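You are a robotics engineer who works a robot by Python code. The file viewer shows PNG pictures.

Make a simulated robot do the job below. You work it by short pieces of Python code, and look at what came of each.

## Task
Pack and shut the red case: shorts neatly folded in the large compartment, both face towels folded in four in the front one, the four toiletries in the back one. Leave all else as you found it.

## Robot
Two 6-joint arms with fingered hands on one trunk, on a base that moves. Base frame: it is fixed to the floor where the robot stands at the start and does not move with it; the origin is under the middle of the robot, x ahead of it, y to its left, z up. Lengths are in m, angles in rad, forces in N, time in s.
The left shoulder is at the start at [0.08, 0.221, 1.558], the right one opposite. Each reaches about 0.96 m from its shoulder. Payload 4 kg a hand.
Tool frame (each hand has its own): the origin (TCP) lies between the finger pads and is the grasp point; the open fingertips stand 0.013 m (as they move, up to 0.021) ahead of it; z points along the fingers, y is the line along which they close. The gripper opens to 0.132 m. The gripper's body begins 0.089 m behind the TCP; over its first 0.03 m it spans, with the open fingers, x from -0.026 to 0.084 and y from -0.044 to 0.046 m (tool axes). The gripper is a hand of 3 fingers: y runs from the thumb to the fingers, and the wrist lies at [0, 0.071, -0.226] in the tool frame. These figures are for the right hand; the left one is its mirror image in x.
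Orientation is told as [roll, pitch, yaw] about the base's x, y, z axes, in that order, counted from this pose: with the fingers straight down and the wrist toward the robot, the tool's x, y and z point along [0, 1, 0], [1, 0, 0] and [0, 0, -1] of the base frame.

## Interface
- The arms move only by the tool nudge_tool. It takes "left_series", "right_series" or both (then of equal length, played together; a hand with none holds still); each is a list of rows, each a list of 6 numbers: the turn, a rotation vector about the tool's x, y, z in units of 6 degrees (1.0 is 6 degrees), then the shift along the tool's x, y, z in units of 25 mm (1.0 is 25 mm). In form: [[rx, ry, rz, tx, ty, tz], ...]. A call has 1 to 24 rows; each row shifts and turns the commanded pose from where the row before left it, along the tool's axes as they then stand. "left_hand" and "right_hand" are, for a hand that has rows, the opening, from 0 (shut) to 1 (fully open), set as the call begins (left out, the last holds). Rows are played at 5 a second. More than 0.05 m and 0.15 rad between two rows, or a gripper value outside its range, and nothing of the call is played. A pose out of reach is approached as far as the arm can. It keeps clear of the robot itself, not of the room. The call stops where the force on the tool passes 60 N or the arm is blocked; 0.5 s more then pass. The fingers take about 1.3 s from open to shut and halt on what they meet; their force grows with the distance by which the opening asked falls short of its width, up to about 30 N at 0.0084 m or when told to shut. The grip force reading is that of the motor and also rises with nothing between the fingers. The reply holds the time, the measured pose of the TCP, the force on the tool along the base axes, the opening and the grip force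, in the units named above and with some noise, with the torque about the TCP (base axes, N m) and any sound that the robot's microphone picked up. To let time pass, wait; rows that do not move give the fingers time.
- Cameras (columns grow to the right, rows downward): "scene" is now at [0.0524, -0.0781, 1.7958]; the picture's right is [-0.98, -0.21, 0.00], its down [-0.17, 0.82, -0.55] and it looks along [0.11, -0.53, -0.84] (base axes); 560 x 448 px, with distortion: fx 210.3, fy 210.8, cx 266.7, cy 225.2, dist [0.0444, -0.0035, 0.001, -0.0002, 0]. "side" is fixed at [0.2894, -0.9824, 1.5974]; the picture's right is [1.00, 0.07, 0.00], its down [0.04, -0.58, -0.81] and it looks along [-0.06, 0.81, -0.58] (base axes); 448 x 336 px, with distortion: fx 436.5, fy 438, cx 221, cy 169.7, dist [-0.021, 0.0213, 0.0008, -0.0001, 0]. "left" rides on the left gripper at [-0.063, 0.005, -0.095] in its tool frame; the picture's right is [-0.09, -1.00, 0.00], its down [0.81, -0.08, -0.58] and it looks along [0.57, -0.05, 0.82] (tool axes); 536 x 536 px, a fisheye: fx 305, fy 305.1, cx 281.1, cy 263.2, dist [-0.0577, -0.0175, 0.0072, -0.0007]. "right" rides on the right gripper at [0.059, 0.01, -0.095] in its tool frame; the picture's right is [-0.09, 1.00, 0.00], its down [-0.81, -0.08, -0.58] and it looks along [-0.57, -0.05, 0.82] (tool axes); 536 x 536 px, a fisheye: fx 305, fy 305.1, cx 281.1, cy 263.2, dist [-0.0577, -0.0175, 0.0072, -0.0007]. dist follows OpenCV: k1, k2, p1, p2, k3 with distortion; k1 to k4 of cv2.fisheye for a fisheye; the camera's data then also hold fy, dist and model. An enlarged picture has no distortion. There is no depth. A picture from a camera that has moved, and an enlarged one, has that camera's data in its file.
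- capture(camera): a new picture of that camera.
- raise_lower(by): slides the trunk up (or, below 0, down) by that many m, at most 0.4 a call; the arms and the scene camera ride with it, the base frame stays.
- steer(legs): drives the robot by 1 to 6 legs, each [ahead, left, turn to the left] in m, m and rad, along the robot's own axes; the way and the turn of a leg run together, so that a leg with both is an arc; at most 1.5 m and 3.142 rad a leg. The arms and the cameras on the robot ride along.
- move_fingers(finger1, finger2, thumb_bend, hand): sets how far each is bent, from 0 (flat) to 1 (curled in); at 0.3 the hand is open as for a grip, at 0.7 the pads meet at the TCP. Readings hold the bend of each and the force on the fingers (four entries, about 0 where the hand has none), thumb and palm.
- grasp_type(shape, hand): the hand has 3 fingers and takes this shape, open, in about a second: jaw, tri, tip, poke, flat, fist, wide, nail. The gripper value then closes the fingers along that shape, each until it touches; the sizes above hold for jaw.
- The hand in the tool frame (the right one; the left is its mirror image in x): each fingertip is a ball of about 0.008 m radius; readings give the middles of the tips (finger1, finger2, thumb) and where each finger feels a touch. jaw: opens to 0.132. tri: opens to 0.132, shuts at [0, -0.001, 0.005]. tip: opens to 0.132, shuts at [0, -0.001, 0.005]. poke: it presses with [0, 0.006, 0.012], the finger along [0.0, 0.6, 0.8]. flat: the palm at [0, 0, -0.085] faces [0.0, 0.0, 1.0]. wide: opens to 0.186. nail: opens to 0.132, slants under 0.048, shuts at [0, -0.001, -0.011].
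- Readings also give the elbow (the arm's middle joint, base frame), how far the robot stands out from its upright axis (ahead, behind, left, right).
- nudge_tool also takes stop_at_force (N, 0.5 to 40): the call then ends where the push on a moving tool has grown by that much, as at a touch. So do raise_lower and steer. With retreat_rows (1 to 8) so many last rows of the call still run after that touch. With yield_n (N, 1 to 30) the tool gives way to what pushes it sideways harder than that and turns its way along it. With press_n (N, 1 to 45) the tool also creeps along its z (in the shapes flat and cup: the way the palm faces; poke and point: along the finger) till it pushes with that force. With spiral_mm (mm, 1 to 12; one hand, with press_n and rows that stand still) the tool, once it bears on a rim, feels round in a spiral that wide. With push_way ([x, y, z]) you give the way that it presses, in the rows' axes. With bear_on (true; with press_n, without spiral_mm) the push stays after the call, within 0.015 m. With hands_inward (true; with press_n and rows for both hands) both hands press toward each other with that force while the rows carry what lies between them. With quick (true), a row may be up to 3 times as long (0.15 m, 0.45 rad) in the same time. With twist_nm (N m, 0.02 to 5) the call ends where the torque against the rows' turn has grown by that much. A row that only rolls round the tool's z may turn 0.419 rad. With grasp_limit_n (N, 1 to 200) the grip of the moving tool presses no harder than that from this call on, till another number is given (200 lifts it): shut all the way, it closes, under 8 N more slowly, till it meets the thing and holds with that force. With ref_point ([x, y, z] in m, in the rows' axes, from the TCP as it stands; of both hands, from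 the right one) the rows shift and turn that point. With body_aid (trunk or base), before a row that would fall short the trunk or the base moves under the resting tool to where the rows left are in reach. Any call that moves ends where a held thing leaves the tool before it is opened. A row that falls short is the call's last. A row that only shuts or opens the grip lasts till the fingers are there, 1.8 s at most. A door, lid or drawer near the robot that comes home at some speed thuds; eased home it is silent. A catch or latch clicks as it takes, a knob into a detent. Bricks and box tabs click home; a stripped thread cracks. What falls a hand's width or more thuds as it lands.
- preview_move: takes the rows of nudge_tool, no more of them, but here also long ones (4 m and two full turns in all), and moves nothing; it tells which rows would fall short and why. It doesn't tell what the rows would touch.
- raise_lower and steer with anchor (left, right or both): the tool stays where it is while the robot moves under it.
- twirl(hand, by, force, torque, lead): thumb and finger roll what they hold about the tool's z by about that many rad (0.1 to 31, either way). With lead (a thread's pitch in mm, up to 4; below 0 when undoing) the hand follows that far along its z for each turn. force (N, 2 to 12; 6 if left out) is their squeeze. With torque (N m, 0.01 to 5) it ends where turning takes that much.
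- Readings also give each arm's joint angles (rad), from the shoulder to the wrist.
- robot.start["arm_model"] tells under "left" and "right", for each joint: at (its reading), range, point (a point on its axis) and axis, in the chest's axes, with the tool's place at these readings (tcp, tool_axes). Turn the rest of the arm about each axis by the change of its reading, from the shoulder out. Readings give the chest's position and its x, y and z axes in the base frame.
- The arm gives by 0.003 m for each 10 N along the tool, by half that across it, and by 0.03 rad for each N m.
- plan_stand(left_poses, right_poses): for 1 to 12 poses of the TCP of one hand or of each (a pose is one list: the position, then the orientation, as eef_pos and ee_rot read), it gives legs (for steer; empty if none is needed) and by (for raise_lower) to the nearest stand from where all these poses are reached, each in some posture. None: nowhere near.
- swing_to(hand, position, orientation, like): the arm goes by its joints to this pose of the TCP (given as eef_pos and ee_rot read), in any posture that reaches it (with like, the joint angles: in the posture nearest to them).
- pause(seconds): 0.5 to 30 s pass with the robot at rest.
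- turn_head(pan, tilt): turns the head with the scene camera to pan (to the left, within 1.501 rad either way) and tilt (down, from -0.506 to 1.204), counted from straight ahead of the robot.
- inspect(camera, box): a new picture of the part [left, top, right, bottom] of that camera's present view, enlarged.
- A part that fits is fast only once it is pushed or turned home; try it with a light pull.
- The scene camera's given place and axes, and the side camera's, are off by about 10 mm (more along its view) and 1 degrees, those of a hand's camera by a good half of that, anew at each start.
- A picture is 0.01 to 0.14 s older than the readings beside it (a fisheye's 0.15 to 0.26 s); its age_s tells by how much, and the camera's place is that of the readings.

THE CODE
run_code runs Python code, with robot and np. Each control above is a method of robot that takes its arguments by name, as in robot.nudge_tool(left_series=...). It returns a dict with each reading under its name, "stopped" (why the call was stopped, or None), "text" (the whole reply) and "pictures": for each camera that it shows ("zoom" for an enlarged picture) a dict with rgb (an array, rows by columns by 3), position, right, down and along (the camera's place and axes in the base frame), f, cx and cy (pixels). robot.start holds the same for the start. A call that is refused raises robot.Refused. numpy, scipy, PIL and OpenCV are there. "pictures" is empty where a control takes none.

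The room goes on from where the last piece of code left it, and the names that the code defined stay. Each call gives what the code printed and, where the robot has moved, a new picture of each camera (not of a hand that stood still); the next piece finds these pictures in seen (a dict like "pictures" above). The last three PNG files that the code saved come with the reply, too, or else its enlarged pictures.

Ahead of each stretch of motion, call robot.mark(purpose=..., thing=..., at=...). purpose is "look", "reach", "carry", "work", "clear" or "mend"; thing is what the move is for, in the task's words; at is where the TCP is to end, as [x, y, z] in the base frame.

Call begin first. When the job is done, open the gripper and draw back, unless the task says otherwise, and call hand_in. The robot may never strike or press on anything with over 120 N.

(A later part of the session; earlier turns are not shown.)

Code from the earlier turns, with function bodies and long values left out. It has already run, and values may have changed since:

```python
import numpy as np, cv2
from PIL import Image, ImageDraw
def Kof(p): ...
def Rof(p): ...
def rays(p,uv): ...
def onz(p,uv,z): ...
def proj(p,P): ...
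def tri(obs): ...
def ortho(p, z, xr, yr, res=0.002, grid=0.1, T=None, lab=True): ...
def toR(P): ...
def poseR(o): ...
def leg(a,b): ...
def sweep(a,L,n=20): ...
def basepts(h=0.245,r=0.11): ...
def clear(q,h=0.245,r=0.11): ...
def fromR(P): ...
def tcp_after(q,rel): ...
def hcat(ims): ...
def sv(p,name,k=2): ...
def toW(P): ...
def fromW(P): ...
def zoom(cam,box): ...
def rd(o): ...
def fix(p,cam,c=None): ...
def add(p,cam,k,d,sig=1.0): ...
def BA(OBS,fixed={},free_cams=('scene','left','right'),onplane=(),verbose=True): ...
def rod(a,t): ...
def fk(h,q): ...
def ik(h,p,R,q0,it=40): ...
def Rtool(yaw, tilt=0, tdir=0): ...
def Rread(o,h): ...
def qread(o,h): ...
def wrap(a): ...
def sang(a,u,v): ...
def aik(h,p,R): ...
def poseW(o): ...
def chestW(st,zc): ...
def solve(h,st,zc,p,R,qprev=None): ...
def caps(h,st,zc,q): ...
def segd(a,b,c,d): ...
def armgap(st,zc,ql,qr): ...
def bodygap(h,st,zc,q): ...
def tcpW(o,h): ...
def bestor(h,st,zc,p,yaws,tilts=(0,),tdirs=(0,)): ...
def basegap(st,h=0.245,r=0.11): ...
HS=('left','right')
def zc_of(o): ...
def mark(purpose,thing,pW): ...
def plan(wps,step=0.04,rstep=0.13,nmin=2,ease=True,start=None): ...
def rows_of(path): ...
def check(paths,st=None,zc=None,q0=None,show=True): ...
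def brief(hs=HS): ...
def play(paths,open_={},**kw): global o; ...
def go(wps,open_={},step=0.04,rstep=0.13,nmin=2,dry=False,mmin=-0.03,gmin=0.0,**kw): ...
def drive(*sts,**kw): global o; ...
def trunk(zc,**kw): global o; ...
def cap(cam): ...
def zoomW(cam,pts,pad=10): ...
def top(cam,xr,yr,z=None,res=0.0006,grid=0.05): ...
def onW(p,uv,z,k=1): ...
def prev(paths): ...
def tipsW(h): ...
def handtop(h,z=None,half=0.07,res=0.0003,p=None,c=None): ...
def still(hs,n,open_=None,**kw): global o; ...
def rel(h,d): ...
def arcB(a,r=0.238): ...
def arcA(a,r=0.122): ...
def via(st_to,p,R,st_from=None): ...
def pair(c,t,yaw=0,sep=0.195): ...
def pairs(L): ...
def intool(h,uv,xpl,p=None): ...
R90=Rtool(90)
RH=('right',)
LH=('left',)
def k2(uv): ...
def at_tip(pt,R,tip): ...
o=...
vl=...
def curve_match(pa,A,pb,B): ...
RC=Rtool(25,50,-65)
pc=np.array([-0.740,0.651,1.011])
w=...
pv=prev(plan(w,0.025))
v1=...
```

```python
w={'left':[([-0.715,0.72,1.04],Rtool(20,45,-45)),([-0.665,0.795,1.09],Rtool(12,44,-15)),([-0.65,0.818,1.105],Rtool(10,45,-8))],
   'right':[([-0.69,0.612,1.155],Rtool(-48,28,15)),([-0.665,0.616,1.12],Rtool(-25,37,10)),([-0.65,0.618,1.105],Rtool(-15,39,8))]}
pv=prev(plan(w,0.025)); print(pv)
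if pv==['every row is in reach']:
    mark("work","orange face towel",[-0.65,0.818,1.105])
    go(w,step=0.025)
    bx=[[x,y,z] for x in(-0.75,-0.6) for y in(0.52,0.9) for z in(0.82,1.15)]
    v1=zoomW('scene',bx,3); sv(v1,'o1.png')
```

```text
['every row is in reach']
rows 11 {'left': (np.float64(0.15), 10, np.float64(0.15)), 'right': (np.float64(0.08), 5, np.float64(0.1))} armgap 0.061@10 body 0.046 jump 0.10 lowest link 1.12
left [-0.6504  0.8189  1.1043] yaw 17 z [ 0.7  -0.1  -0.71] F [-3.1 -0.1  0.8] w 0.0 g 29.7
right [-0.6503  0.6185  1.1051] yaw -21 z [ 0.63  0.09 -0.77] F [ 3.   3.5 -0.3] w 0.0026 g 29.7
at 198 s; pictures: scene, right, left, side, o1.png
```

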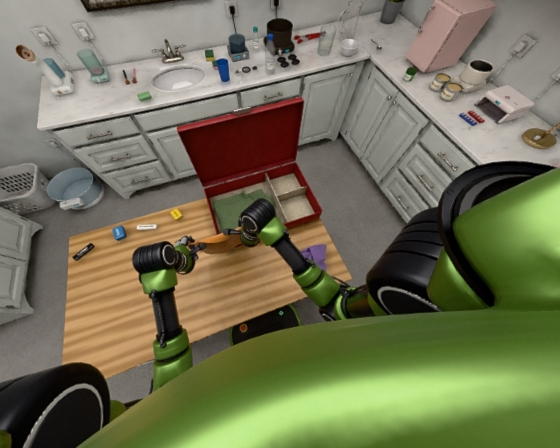

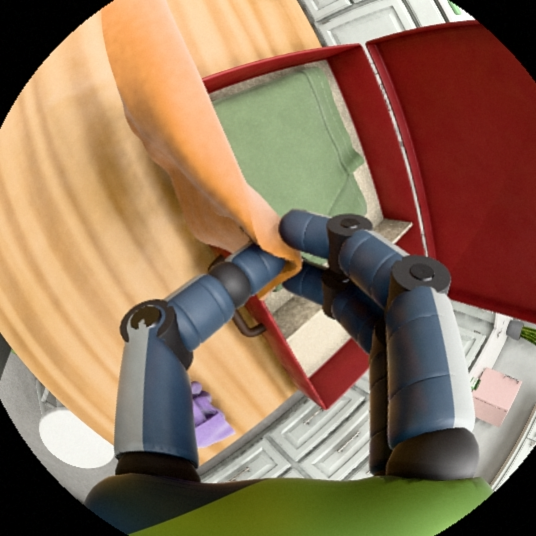

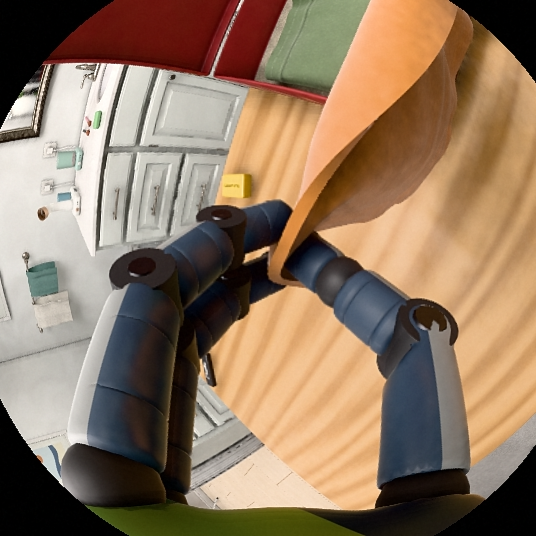

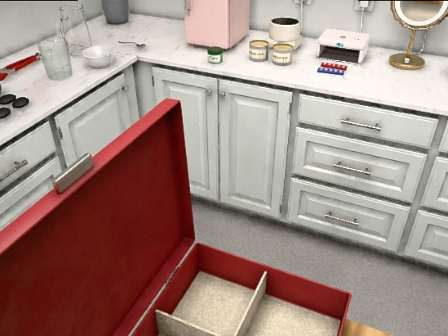

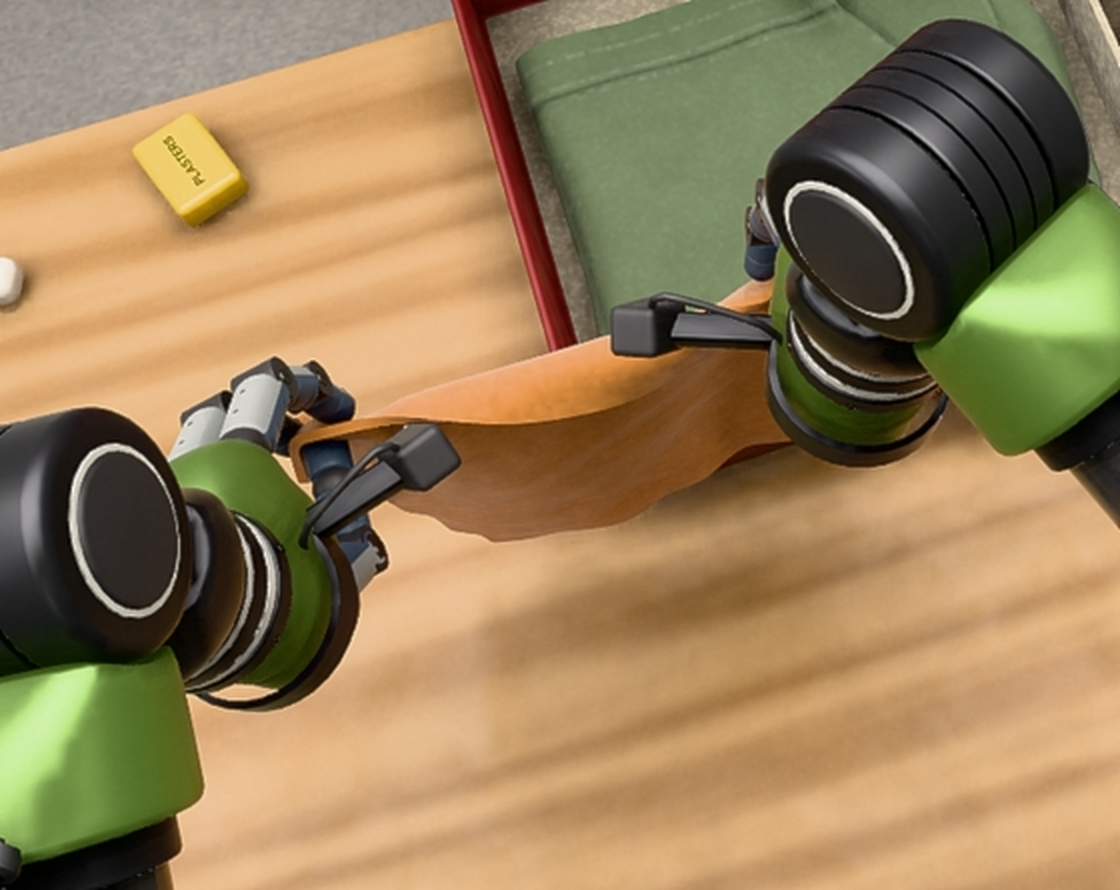

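```python
w={'left':[([-0.675,0.826,1.075],Rtool(8,40,-8)),([-0.73,0.826,1.025],Rtool(6,33,-8)),([-0.82,0.826,0.94],Rtool(3,21,-8)),([-0.905,0.826,0.848],Rtool(0,8,-8))],
   'right':[([-0.672,0.622,1.04],Rtool(-12,32,8)),([-0.72,0.622,0.995],Rtool(-10,26,8)),([-0.795,0.622,0.925],Rtool(-8,16,8)),([-0.865,0.622,0.848],Rtool(-6,5,8))]}
pv=prev(plan(w,0.022)); print(pv)
if pv==['every row is in reach']:
    mark("work","orange face towel",[-0.905,0.826,0.848])
    go(w,step=0.022)
    im,p=top('scene',(-0.96,-0.6),(0.53,0.92),res=0.0005,z=0.823); im.save('o1.png')
```

```text
['every row is in reach']
rows 20 {'left': (np.float64(0.12), 4, np.float64(0.27)), 'right': (np.float64(0.12), 0, np.float64(0.3))} armgap 0.054@19 body 0.047 jump 0.05 lowest link 1.03
left [-0.9051  0.8262  0.8474] yaw -0 z [ 0.14 -0.02 -0.99] F [ 0.4 -2.6  0.2] w 0.0 g 29.4
right [-0.8653  0.6218  0.8488] yaw -6 z [ 0.08  0.01 -1.  ] F [3.4 5.1 0.4] w 0.0026 g 29.8
at 204 s; pictures: scene, right, left, side, o1.png
```

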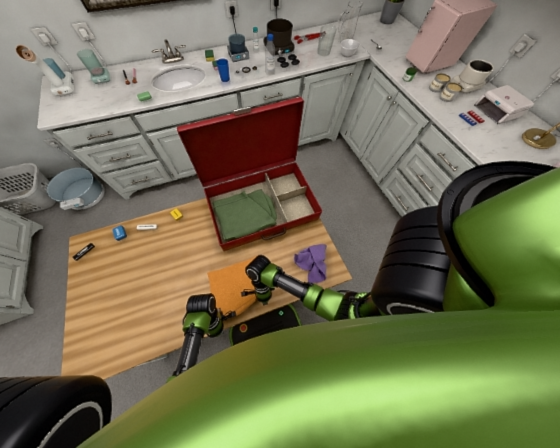

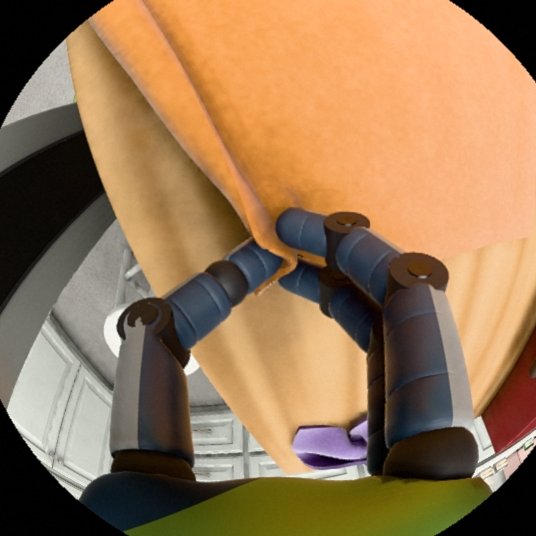

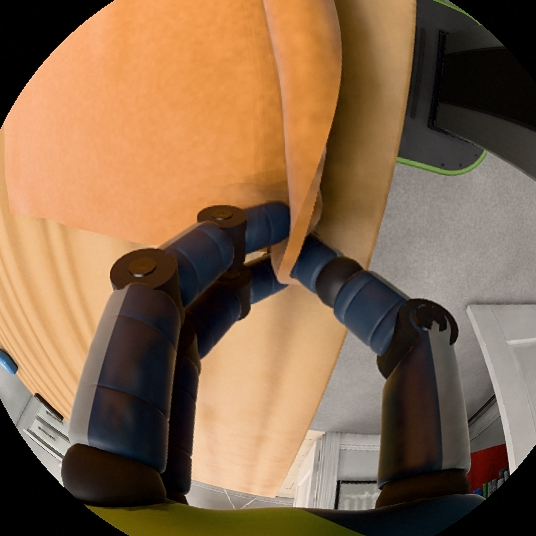

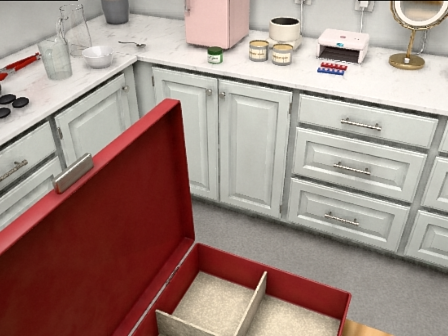

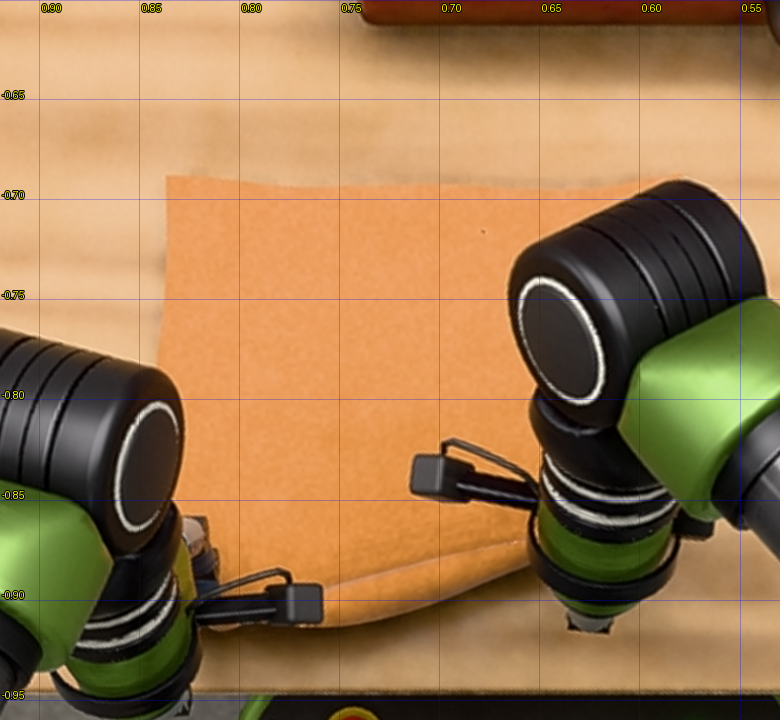

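```python
mark("clear","orange face towel",[-0.905,0.826,0.885])
w={'left':[([-0.906,0.826,0.85],Rtool(0,8,-8)),([-0.906,0.826,0.885],Rtool(0,10,-8))],'right':[([-0.868,0.622,0.851],Rtool(-6,5,8)),([-0.872,0.622,0.885],Rtool(-4,9,8))]}
go(w,{'left':0.06,'right':0.06},step=0.009)
im,p=top('scene',(-0.98,-0.6),(0.53,0.92),res=0.0005,z=0.823); im.save('o1.png')
```

```text
rows 6 {'left': (np.float64(0.21), 5, np.float64(0.21)), 'right': (np.float64(0.26), 5, np.float64(0.26))} armgap 0.049@5 body 0.066 jump 0.04 lowest link 1.03
left [-0.9056  0.8267  0.8843] yaw 0 z [ 0.17 -0.02 -0.98] F [-1.  -0.9 -0.5] w 0.0606 g 0.0
right [-0.8725  0.6213  0.8851] yaw -4 z [ 0.15  0.02 -0.99] F [ 4.1  3.7 -0.2] w 0.0605 g 0.0
at 206 s; pictures: scene, right, left, side, o1.png
```

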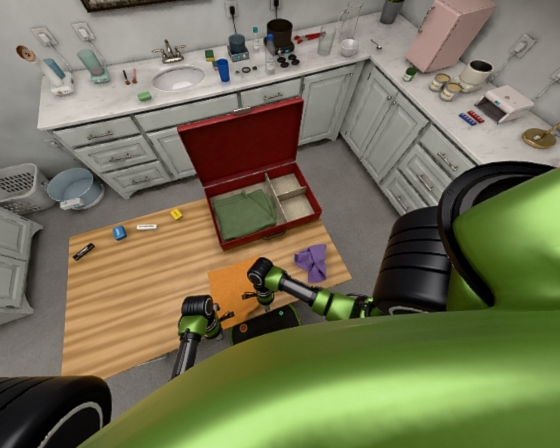

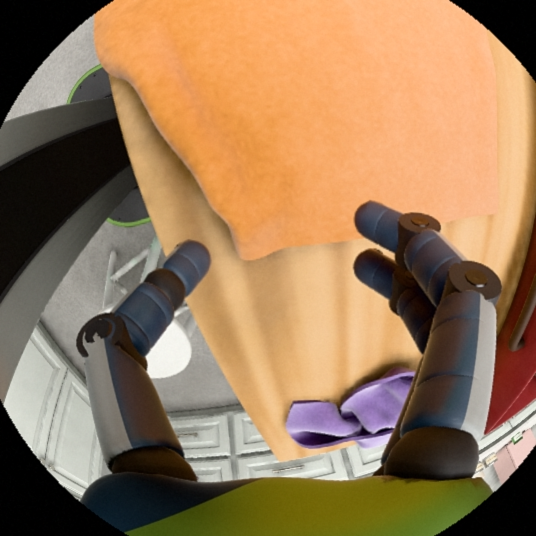

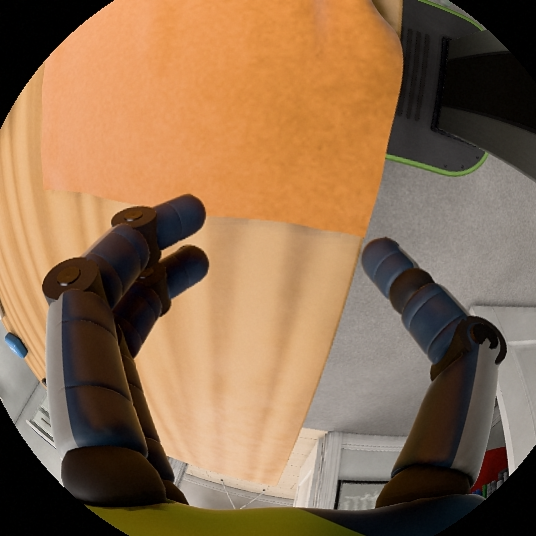

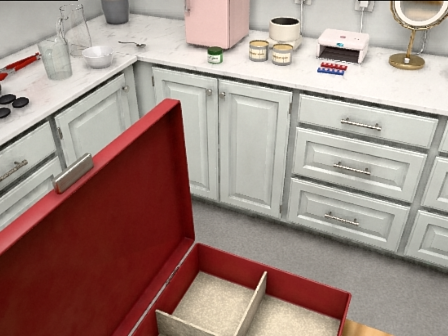

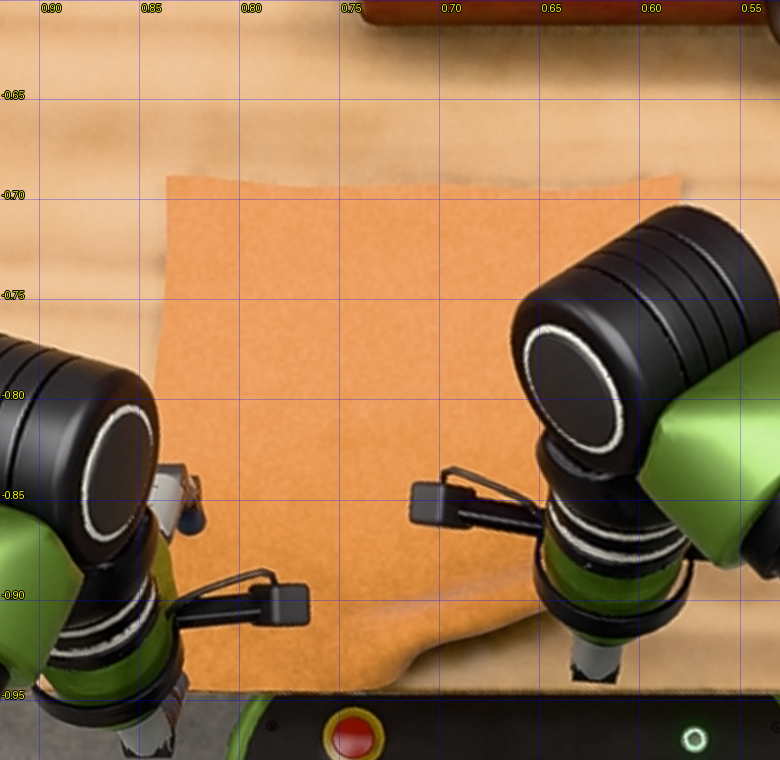

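```python
def pinch(hs,press=7,n1=6,n2=5,lim=200):
    still(hs,n1,press_n=press)
    if max(o[h+'_force'][2] for h in hs)<4 or min(o[h+'_force'][2] for h in hs)<3: still(hs,3,press_n=press)
    brief(hs)
    still(hs,n2,0.0,press_n=press,grasp_limit_n=7.5); brief(hs)
    still(hs,2,0.0,press_n=5,grasp_limit_n=lim); brief(hs)
cx,cy=-0.8185,0.713
w=pairs([pair([-0.835,0.716,0.875],7,0,0.2),pair([cx,cy,0.842],0,0,0.2)])
pv=prev(plan(w,0.025)); print(pv)
if pv==['every row is in reach']:
    mark("reach","orange face towel",[cx,cy+0.1,0.837])
    go(w,{'left':0.036,'right':0.036},step=0.022)
    mark("work","orange face towel",[cx,cy+0.1,0.837])
    pinch(HS)
    a=[Image.fromarray(cap(h)['rgb']) for h in HS]; hcat(a).save('o2.png')
    w=pairs([pair([cx+0.002,cy,0.865],4,0,0.198),pair([-0.78,cy,0.92],16,0,0.198),pair([-0.725,cy,0.975],26,0,0.198)])
    go(w,step=0.022)
    p=zoomW('scene',[[x,y,z] for x in(-0.9,-0.62) for y in(0.55,0.88) for z in(0.82,1.0)]); sv(p,'o1.png')
```

```text
['every row is in reach']
rows 7 {'left': (np.float64(0.07), 5, np.float64(0.07)), 'right': (np.float64(0.15), 5, np.float64(0.15))} armgap 0.030@4 body 0.055 jump 0.12 lowest link 1.02
left [-0.819   0.8129  0.8427] yaw -0 z [-0. -0. -1.] F [-0.2 -0.9 -0.1] w 0.036 g 0.1
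right [-0.8181  0.6131  0.8418] yaw 0 z [-0.  0. -1.] F [ 3.9  3.  -0.3] w 0.0352 g 0.1
left [-0.818   0.8127  0.8367] yaw -0 z [ 0. -0. -1.] F [-0.3 -0.3  5.4] w 0.0365 g 0.0
right [-0.8177  0.6137  0.8364] yaw 0 z [ 0.  0. -1.] F [4.2 1.8 7.5] w 0.0366 g 0.2
left [-0.8174  0.8122  0.8372] yaw -0 z [ 0. -0. -1.] F [ 0.3 -0.7  8.8] w 0.0027 g 0.1
right [-0.8163  0.6141  0.837 ] yaw 0 z [ 0.    0.01 -1.  ] F [6.6 4.  6.9] w 0.0075 g 0.1
left [-0.8188  0.8132  0.8373] yaw -0 z [-0. -0. -1.] F [ 0.2 -1.1  3.2] w 0.0029 g 29.9
right [-0.8173  0.614   0.8378] yaw 0 z [ 0.    0.01 -1.  ] F [4.1 4.3 4.5] w 0.0019 g 29.7
rows 10 {'left': (np.float64(0.07), 1, np.float64(0.11)), 'right': (np.float64(0.13), 8, np.float64(0.13))} armgap 0.028@4 body 0.056 jump 0.10 lowest link 1.02
left [-0.7248  0.812   0.9736] yaw -0 z [ 0.44 -0.   -0.9 ] F [-2.2 -1.3 -0.1] w 0.0029 g 30.5
right [-0.7256  0.6143  0.9736] yaw 0 z [ 0.44 -0.   -0.9 ] F [3.8 4.3 0. ] w 0.0019 g 30.2
at 216 s; pictures: scene, right, left, side, o2.png, o1.png
```

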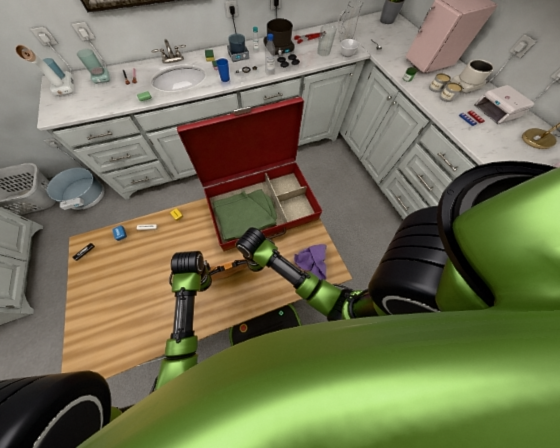

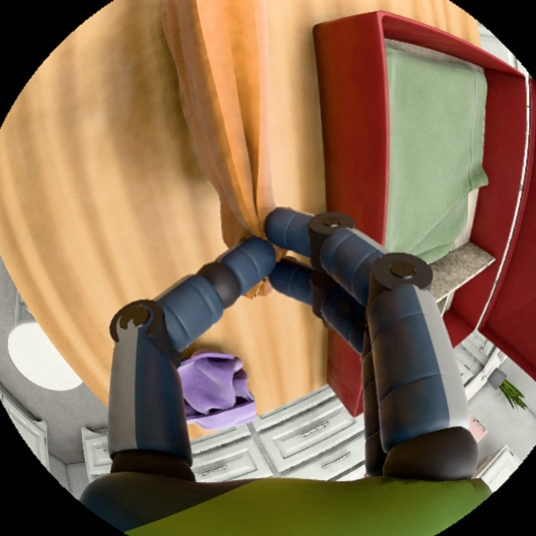

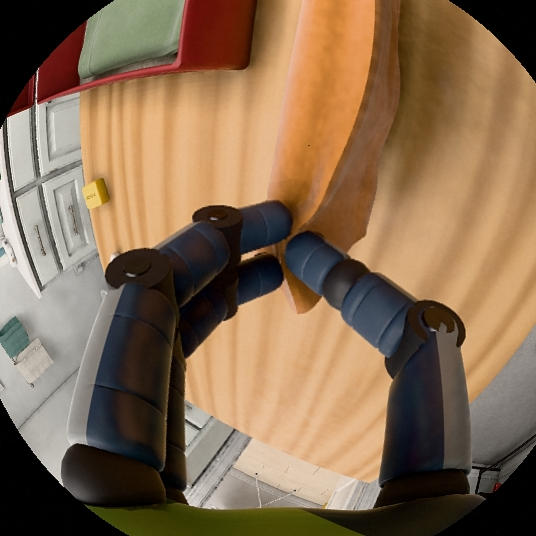

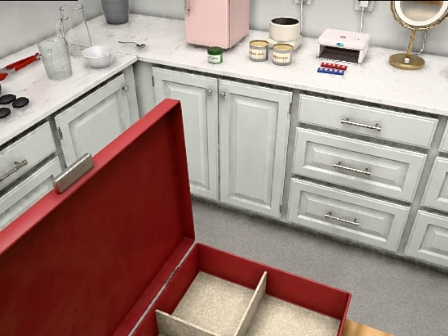

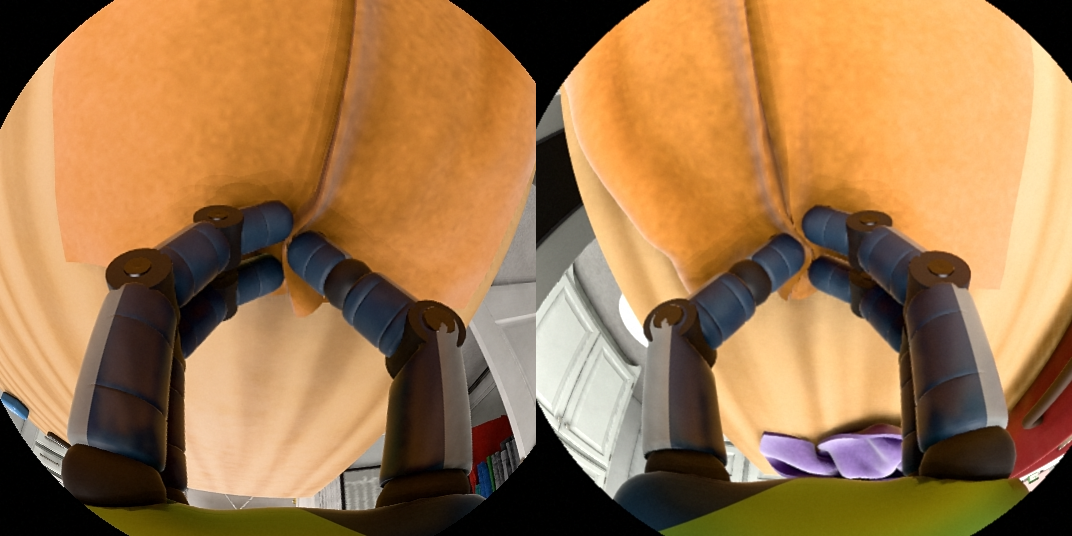

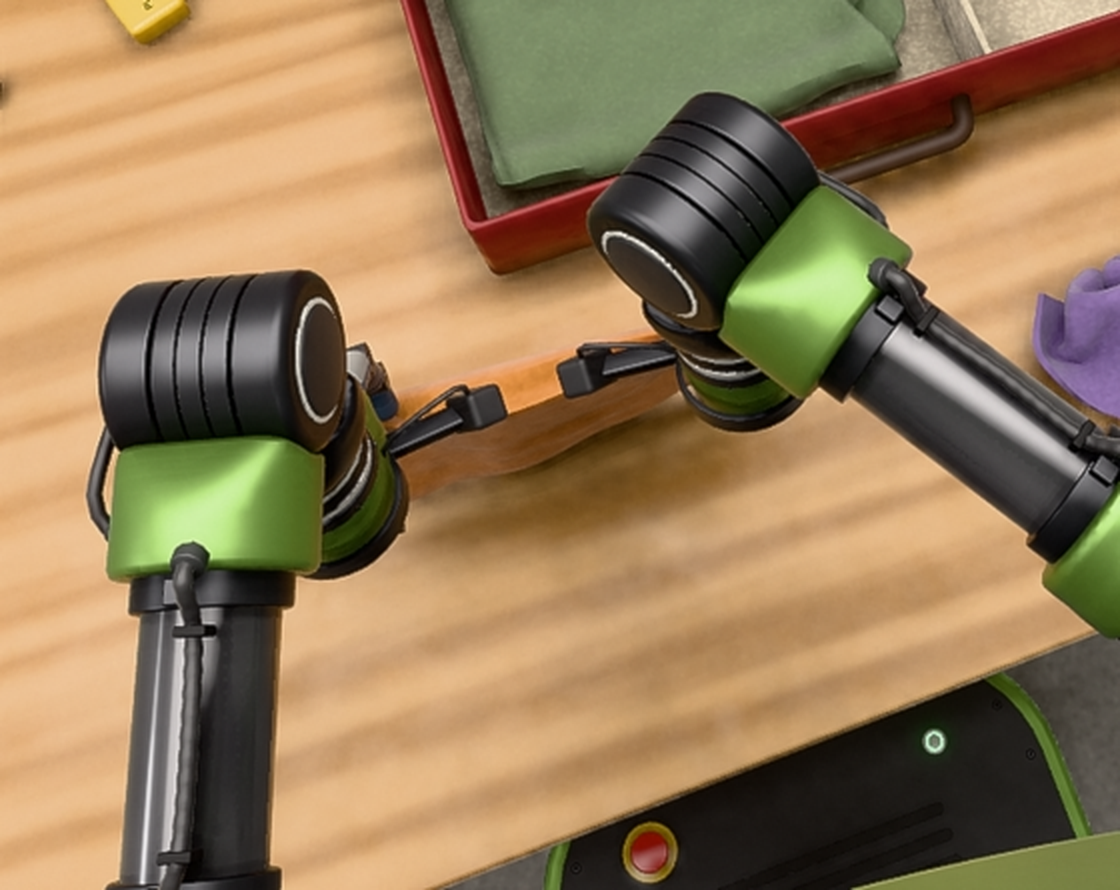

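```python
w=pairs([pair([-0.738,cy,0.943],22,0,0.199),pair([-0.79,cy,0.897],13,0,0.199),pair([-0.85,cy,0.847],4,0,0.199)])
mark("work","orange face towel",[-0.85,cy+0.1,0.847])
go(w,step=0.022)
mark("clear","orange face towel",[-0.856,cy+0.1,0.878])
w=pairs([pair([-0.853,cy,0.848],4,0,0.199),pair([-0.856,cy,0.878],9,0,0.199)])
go(w,{'left':0.05,'right':0.05},step=0.009)
im,p=top('scene',(-0.95,-0.68),(0.54,0.89),res=0.0005,z=0.825)
hcat([im,handtop('left',0.826,0.09,0.0004,c=[-0.815,0.80]),handtop('right',0.826,0.09,0.0004,c=[-0.815,0.62])]).save('o1.png')
```

```text
rows 10 {'left': (np.float64(0.12), 0, np.float64(0.14)), 'right': (np.float64(0.14), 0, np.float64(0.22))} armgap 0.028@0 body 0.062 jump 0.05 lowest link 1.03
left [-0.85    0.8122  0.8463] yaw -0 z [ 0.07  0.   -1.  ] F [ 0.  -1.2  0.5] w 0.0029 g 30.4
right [-0.85    0.6136  0.8464] yaw -0 z [ 0.07 -0.   -1.  ] F [5.  4.  1.6] w 0.0019 g 30.5
rows 6 {'left': (np.float64(0.14), 0, np.float64(0.15)), 'right': (np.float64(0.22), 5, np.float64(0.22))} armgap 0.029@0 body 0.064 jump 0.04 lowest link 1.03
left [-0.8562  0.8127  0.8781] yaw 0 z [ 0.15 -0.01 -0.99] F [-0.7 -0.8 -0.9] w 0.0512 g 0.0
right [-0.8564  0.6133  0.8778] yaw -0 z [ 0.15 -0.   -0.99] F [4.6 3.7 0.1] w 0.051 g 0.0
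at 220 s; pictures: scene, right, left, side, o1.png
```

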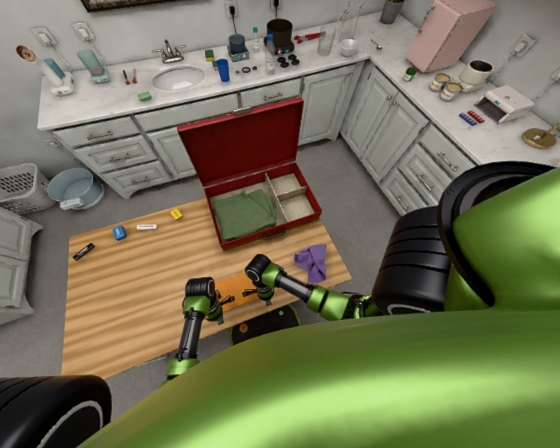

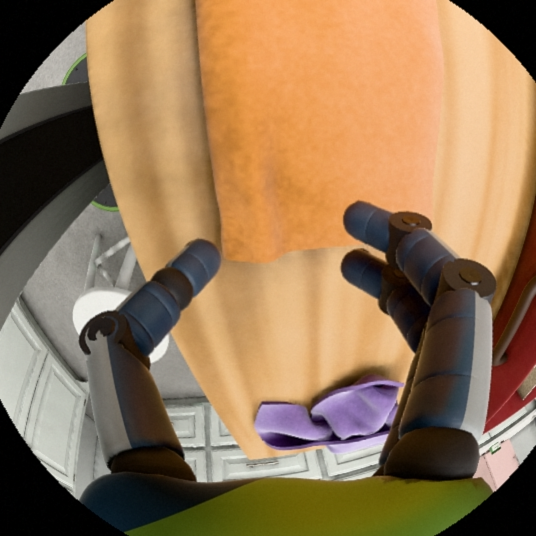

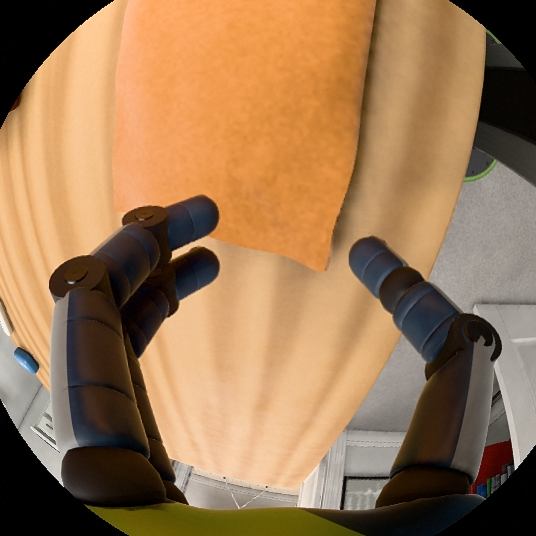

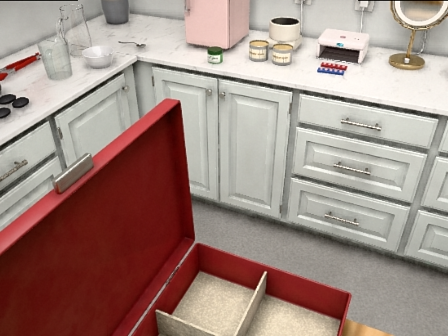

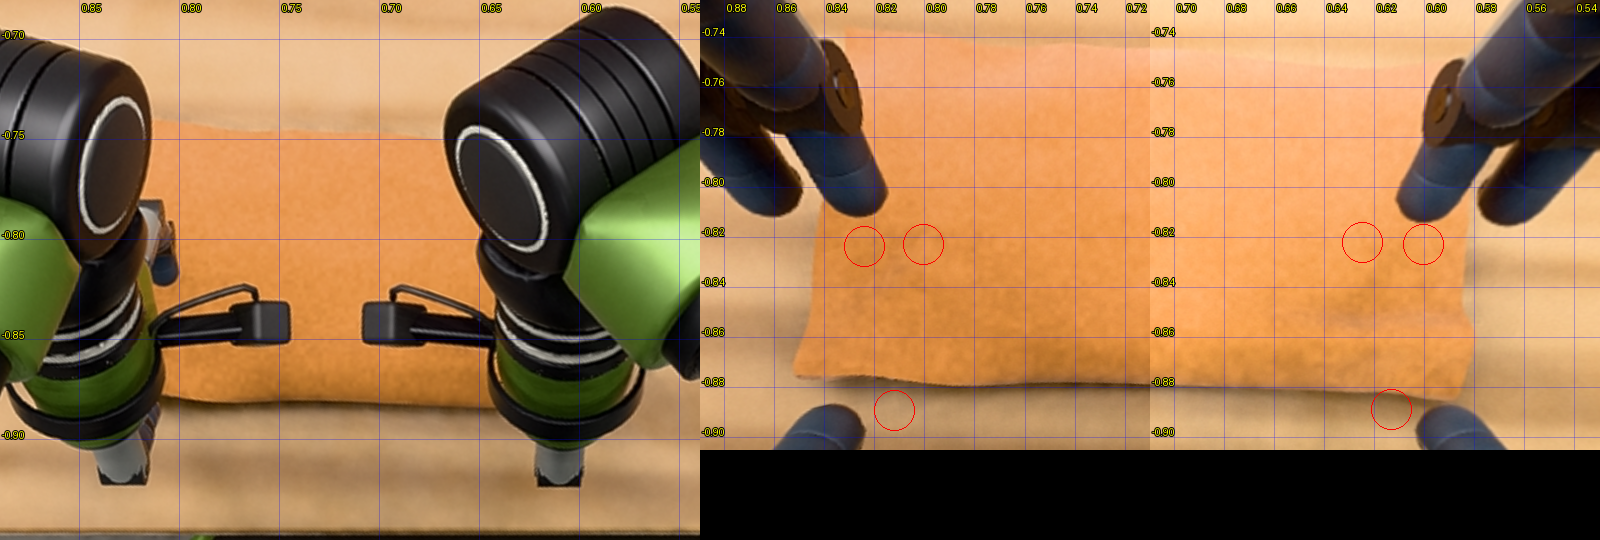

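```python
R87=Rtool(87.3); pm=np.array([-0.817,0.7205,0.848])
w={'left':[([-0.83,0.93,0.915],Rtool(0,15,0)),([-0.77,1.02,0.95],Rtool(-5,21,0)),([-0.76,1.04,0.955],Rtool(-8,21,0))],
   'right':[([-0.835,0.66,0.882],Rtool(40,9,30)),(pm+[0,0,0.028],Rtool(80,3,60)),(pm,R87)]}
pv=prev(plan(w)); print(pv); go(w,dry=True)
if pv==['every row is in reach']:
    mark("reach","orange face towel",pm-[0,0,0.009])
    go(w,{'left':0.05,'right':0.05})
    handtop('right',0.826,0.15,0.0005).save('o1.png')
```

```text
['every row is in reach']
rows 14 {'left': (np.float64(0.13), 3, np.float64(0.16)), 'right': (np.float64(0.02), 8, np.float64(0.14))} armgap 0.037@0 body -0.005 jump 0.11 lowest link 1.02
rows 14 {'left': (np.float64(0.13), 3, np.float64(0.16)), 'right': (np.float64(0.02), 8, np.float64(0.14))} armgap 0.037@0 body -0.005 jump 0.11 lowest link 1.02
left [-0.7598  1.0393  0.9561] yaw -8 z [ 0.36  0.   -0.93] F [-1.6 -1.1 -0.3] w 0.0512 g 0.1
right [-0.8166  0.7214  0.8487] yaw 87 z [ 0.  0. -1.] F [ 7.7  4.9 -0.1] w 0.051 g 0.0
at 224 s; pictures: scene, right, left, side, o1.png
```

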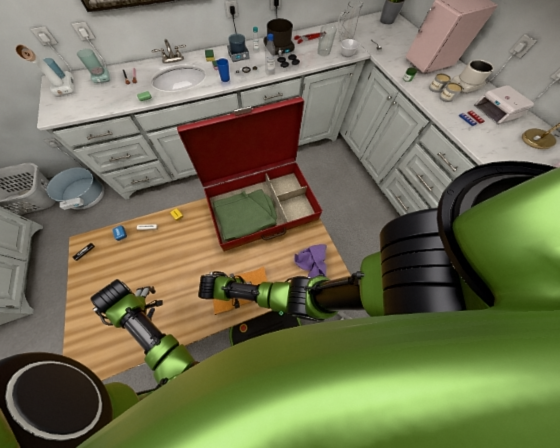

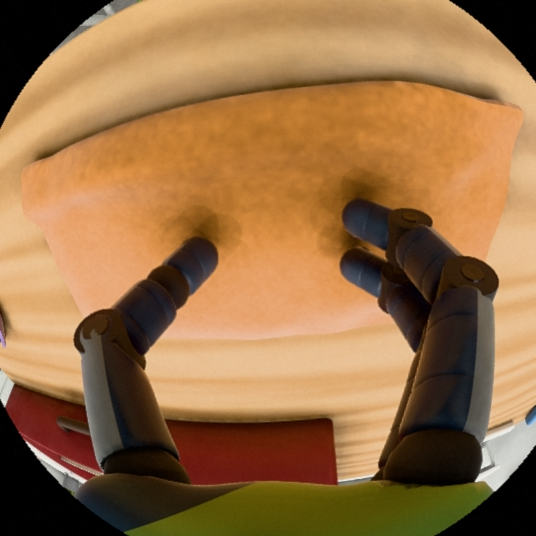

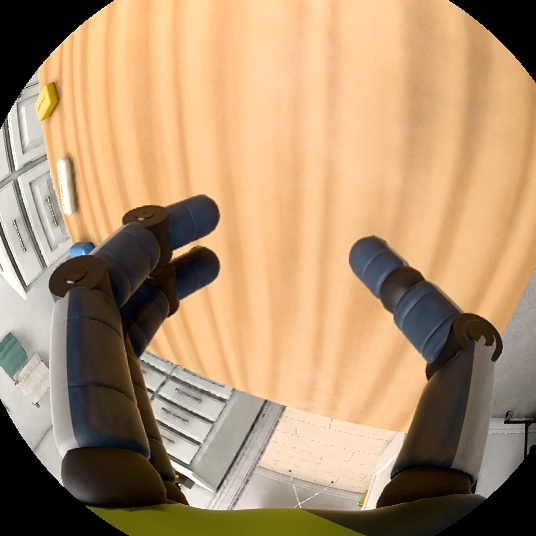

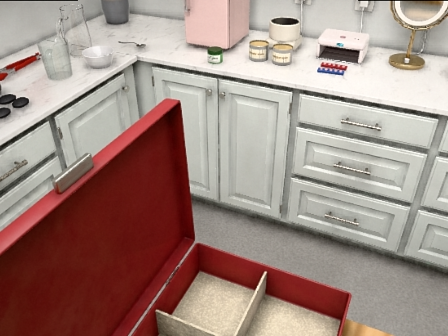

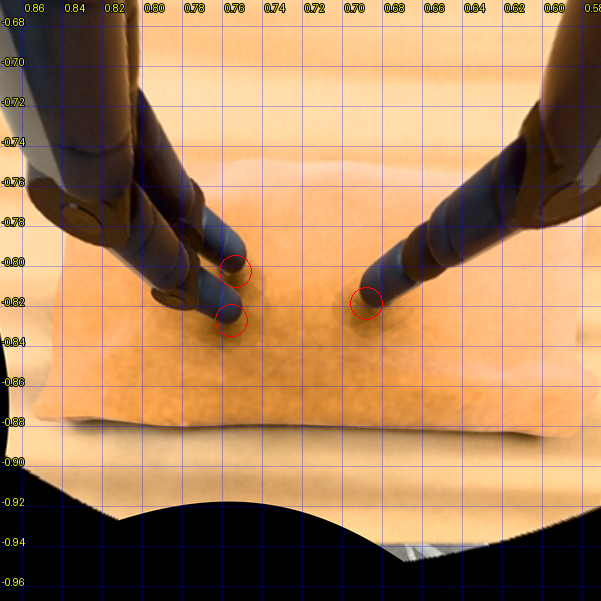

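```python
mark("work","orange face towel",[-0.80,0.58,0.856])
pinch(RH,press=8,n1=7,n2=6,lim=10); print(o['right_fingertips'])
i0=Image.fromarray(cap('right')['rgb'])
w={'right':[([-0.816,0.722,0.87],Rtool(87.5,5,85)),([-0.808,0.745,0.92],Rtool(88,16,85)),([-0.80,0.775,0.965],Rtool(90,25,85))]}
w2={'right':[([-0.80,0.745,0.935],Rtool(90,19,88)),([-0.80,0.675,0.89],Rtool(90,9,90)),([-0.80,0.585,0.857],Rtool(90,0,90))]}
pv=prev(plan(w,0.022)); print(pv)
if pv==['every row is in reach']:
    go(w,step=0.022); i1=Image.fromarray(cap('right')['rgb'])
    go(w2,step=0.02)
    hcat([i0,i1]).save('o2.png')
    p=zoomW('scene',[[x,y,z] for x in(-0.9,-0.7) for y in(0.52,0.75) for z in(0.82,0.9)]); sv(p,'o1.png')
```

```text
right [-0.8162  0.722   0.839 ] yaw 87 z [ 0.01  0.   -1.  ] F [7.8 4.2 8.6] w 0.0499 g 0.1
right [-0.816   0.723   0.8395] yaw 87 z [ 0.01  0.   -1.  ] F [7.2 6.1 9.1] w 0.0118 g 0.1
right [-0.816   0.722   0.8399] yaw 87 z [ 0.  0. -1.] F [6.9 6.6 5.6] w 0.0064 g 9.9
[[0.0118, 0.0109, 0.0045], [-0.0117, 0.0123, 0.0062], [-0.0003, -0.0113, 0.004]]
['every row is in reach']
rows 8 {'right': (np.float64(0.12), 2, np.float64(0.16))} armgap 0.116@1 body 0.031 jump 0.13 lowest link 1.03
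right [-0.8002  0.7741  0.9629] yaw 91 z [ 0.03  0.42 -0.91] F [ 6.9  5.5 -0.8] w 0.0061 g 9.9
rows 13 {'right': (np.float64(0.15), 2, np.float64(0.2))} armgap 0.128@0 body 0.049 jump 0.03 lowest link 1.03
right [-0.8009  0.5848  0.8563] yaw 90 z [ 0. -0. -1.] F [ 7.   5.9 -0.2] w 0.0058 g 9.9
at 235 s; pictures: scene, right, side, o2.png, o1.png
```

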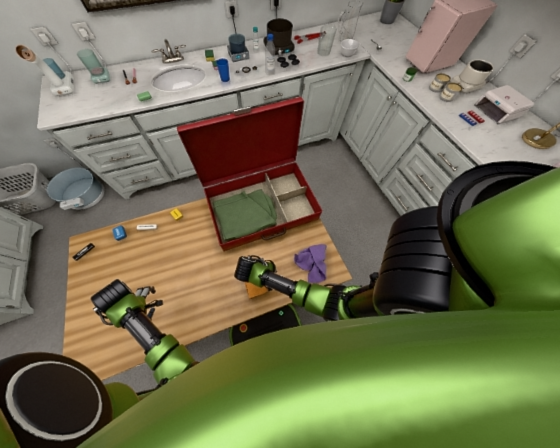

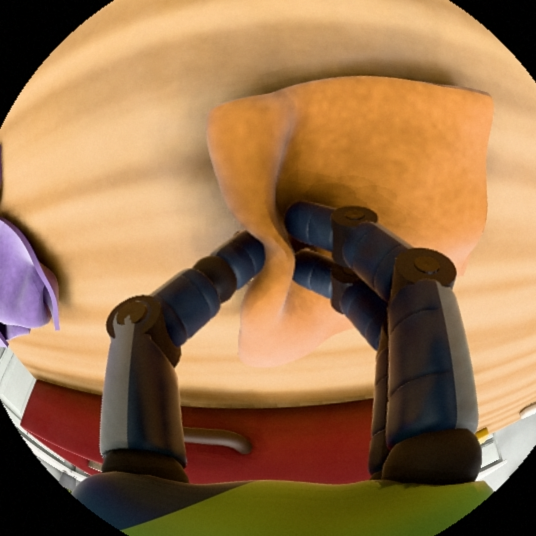

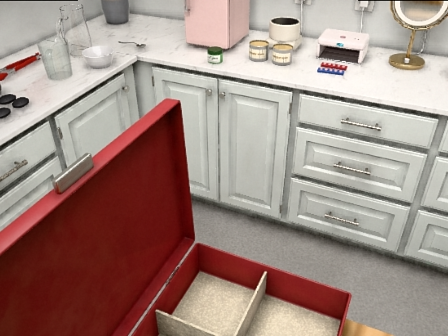

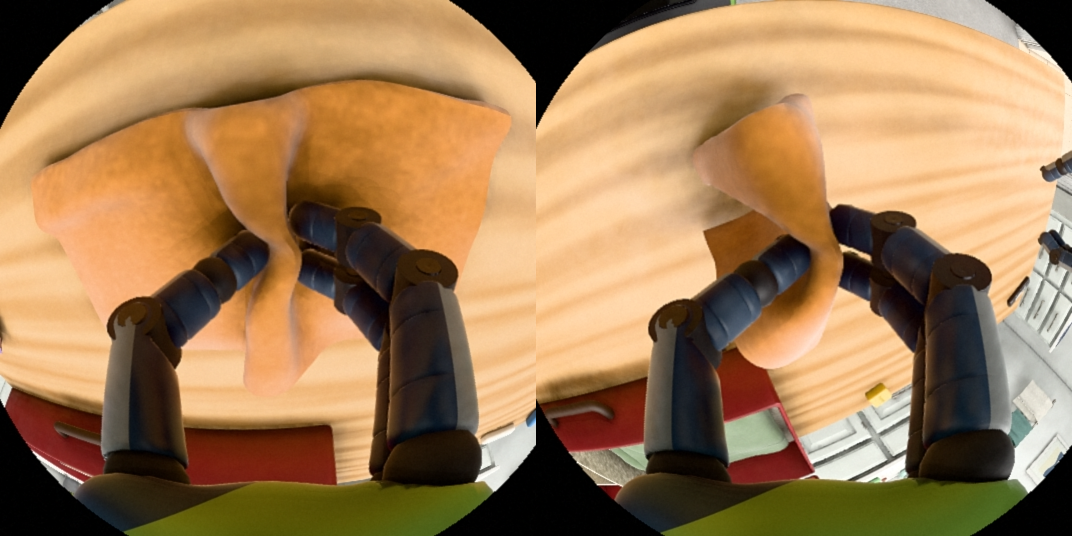

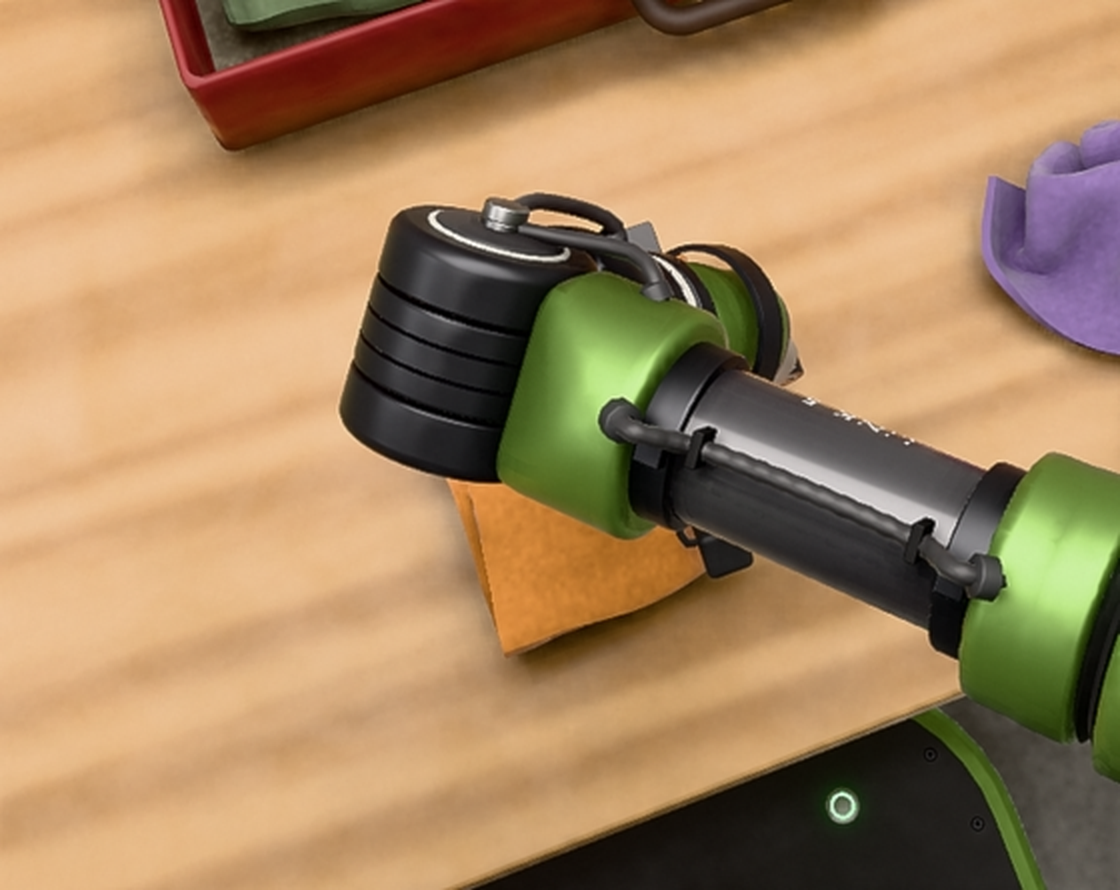

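```python
mark("clear","orange face towel",[-0.80,0.62,0.90])
go({'right':[([-0.801,0.583,0.858],R90),([-0.801,0.583,0.88],Rtool(90,2,60))]},{'right':0.05},step=0.008,grasp_limit_n=200)
go({'right':[([-0.785,0.615,0.90],Rtool(90,7,50))]},step=0.02)
im,p=top('scene',(-0.92,-0.68),(0.51,0.75),res=0.0004,z=0.835)
hcat([im,handtop('right',0.835,0.12,0.0004,c=[-0.80,0.63])]).save('o1.png')
```

```text
rows 5 {'right': (np.float64(0.17), 4, np.float64(0.17))} armgap 0.216@4 body 0.060 jump 0.03 lowest link 1.03
right [-0.8006  0.5836  0.8802] yaw 90 z [ 0.01  0.03 -1.  ] F [ 7.1  5.6 -0.5] w 0.0506 g 0.0
rows 4 {'right': (np.float64(0.17), 1, np.float64(0.17))} armgap 0.198@3 body 0.062 jump 0.02 lowest link 1.06
right [-0.7848  0.6144  0.9003] yaw 90 z [ 0.08  0.09 -0.99] F [6.9 4.7 0.3] w 0.0506 g 0.1
at 237 s; pictures: scene, right, side, o1.png
```

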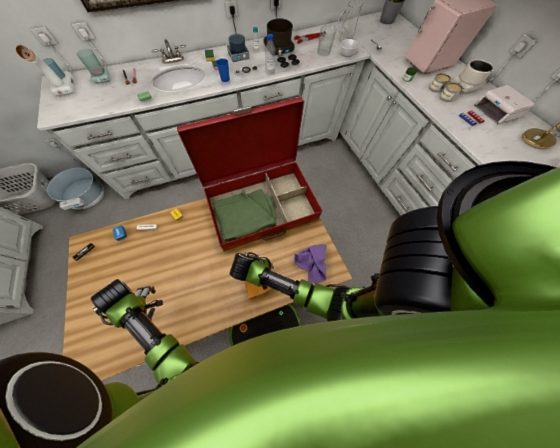

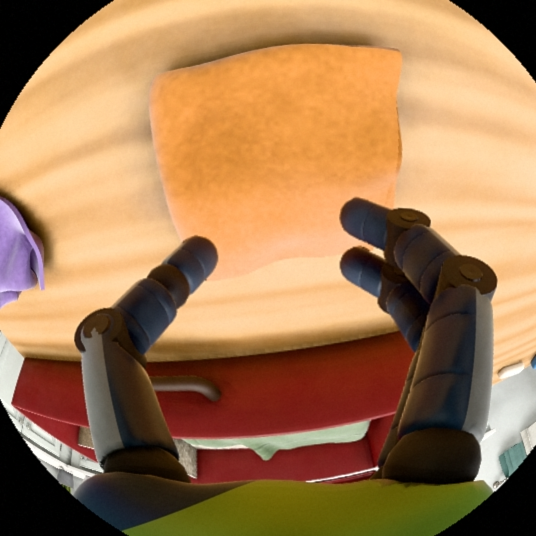

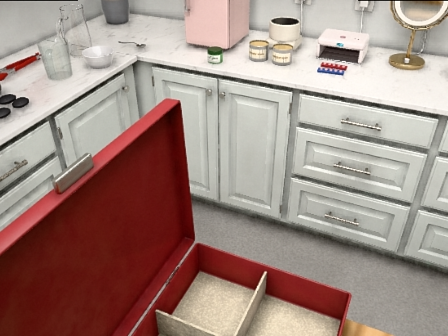

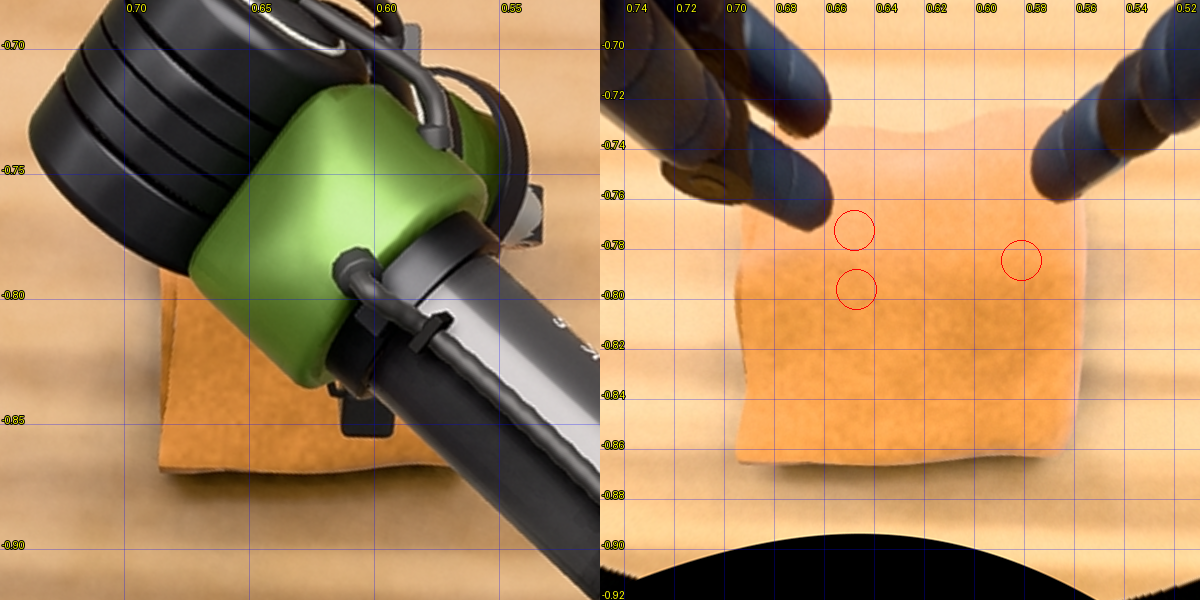

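```python
RL=Rtool(-90,38,-90)
w={'left':[([-0.745,0.95,0.92],Rtool(-45,24,-45)),([-0.73,0.86,0.885],RL)]}
pv=prev(plan(w)); print(pv); go(w,dry=True)
if pv==['every row is in reach']:
    mark("look","orange face towel",[-0.73,0.86,0.885])
    go(w)
    vl=zoomW('left',[[x,y,z] for x in(-0.87,-0.72) for y in(0.57,0.7) for z in(0.82,0.86)],6); sv(vl,'o1.png')
```

```text
['every row is in reach']
rows 13 {'left': (np.float64(0.18), 0, np.float64(0.64))} armgap 0.162@12 body 0.033 jump 0.10 lowest link 1.06
rows 13 {'left': (np.float64(0.18), 0, np.float64(0.64))} armgap 0.162@12 body 0.033 jump 0.10 lowest link 1.06
left [-0.7298  0.8601  0.8844] yaw -90 z [-0.   -0.62 -0.79] F [-1.6 -4.   1.2] w 0.0512 g 0.0
at 240 s; pictures: scene, left, side, o1.png
```

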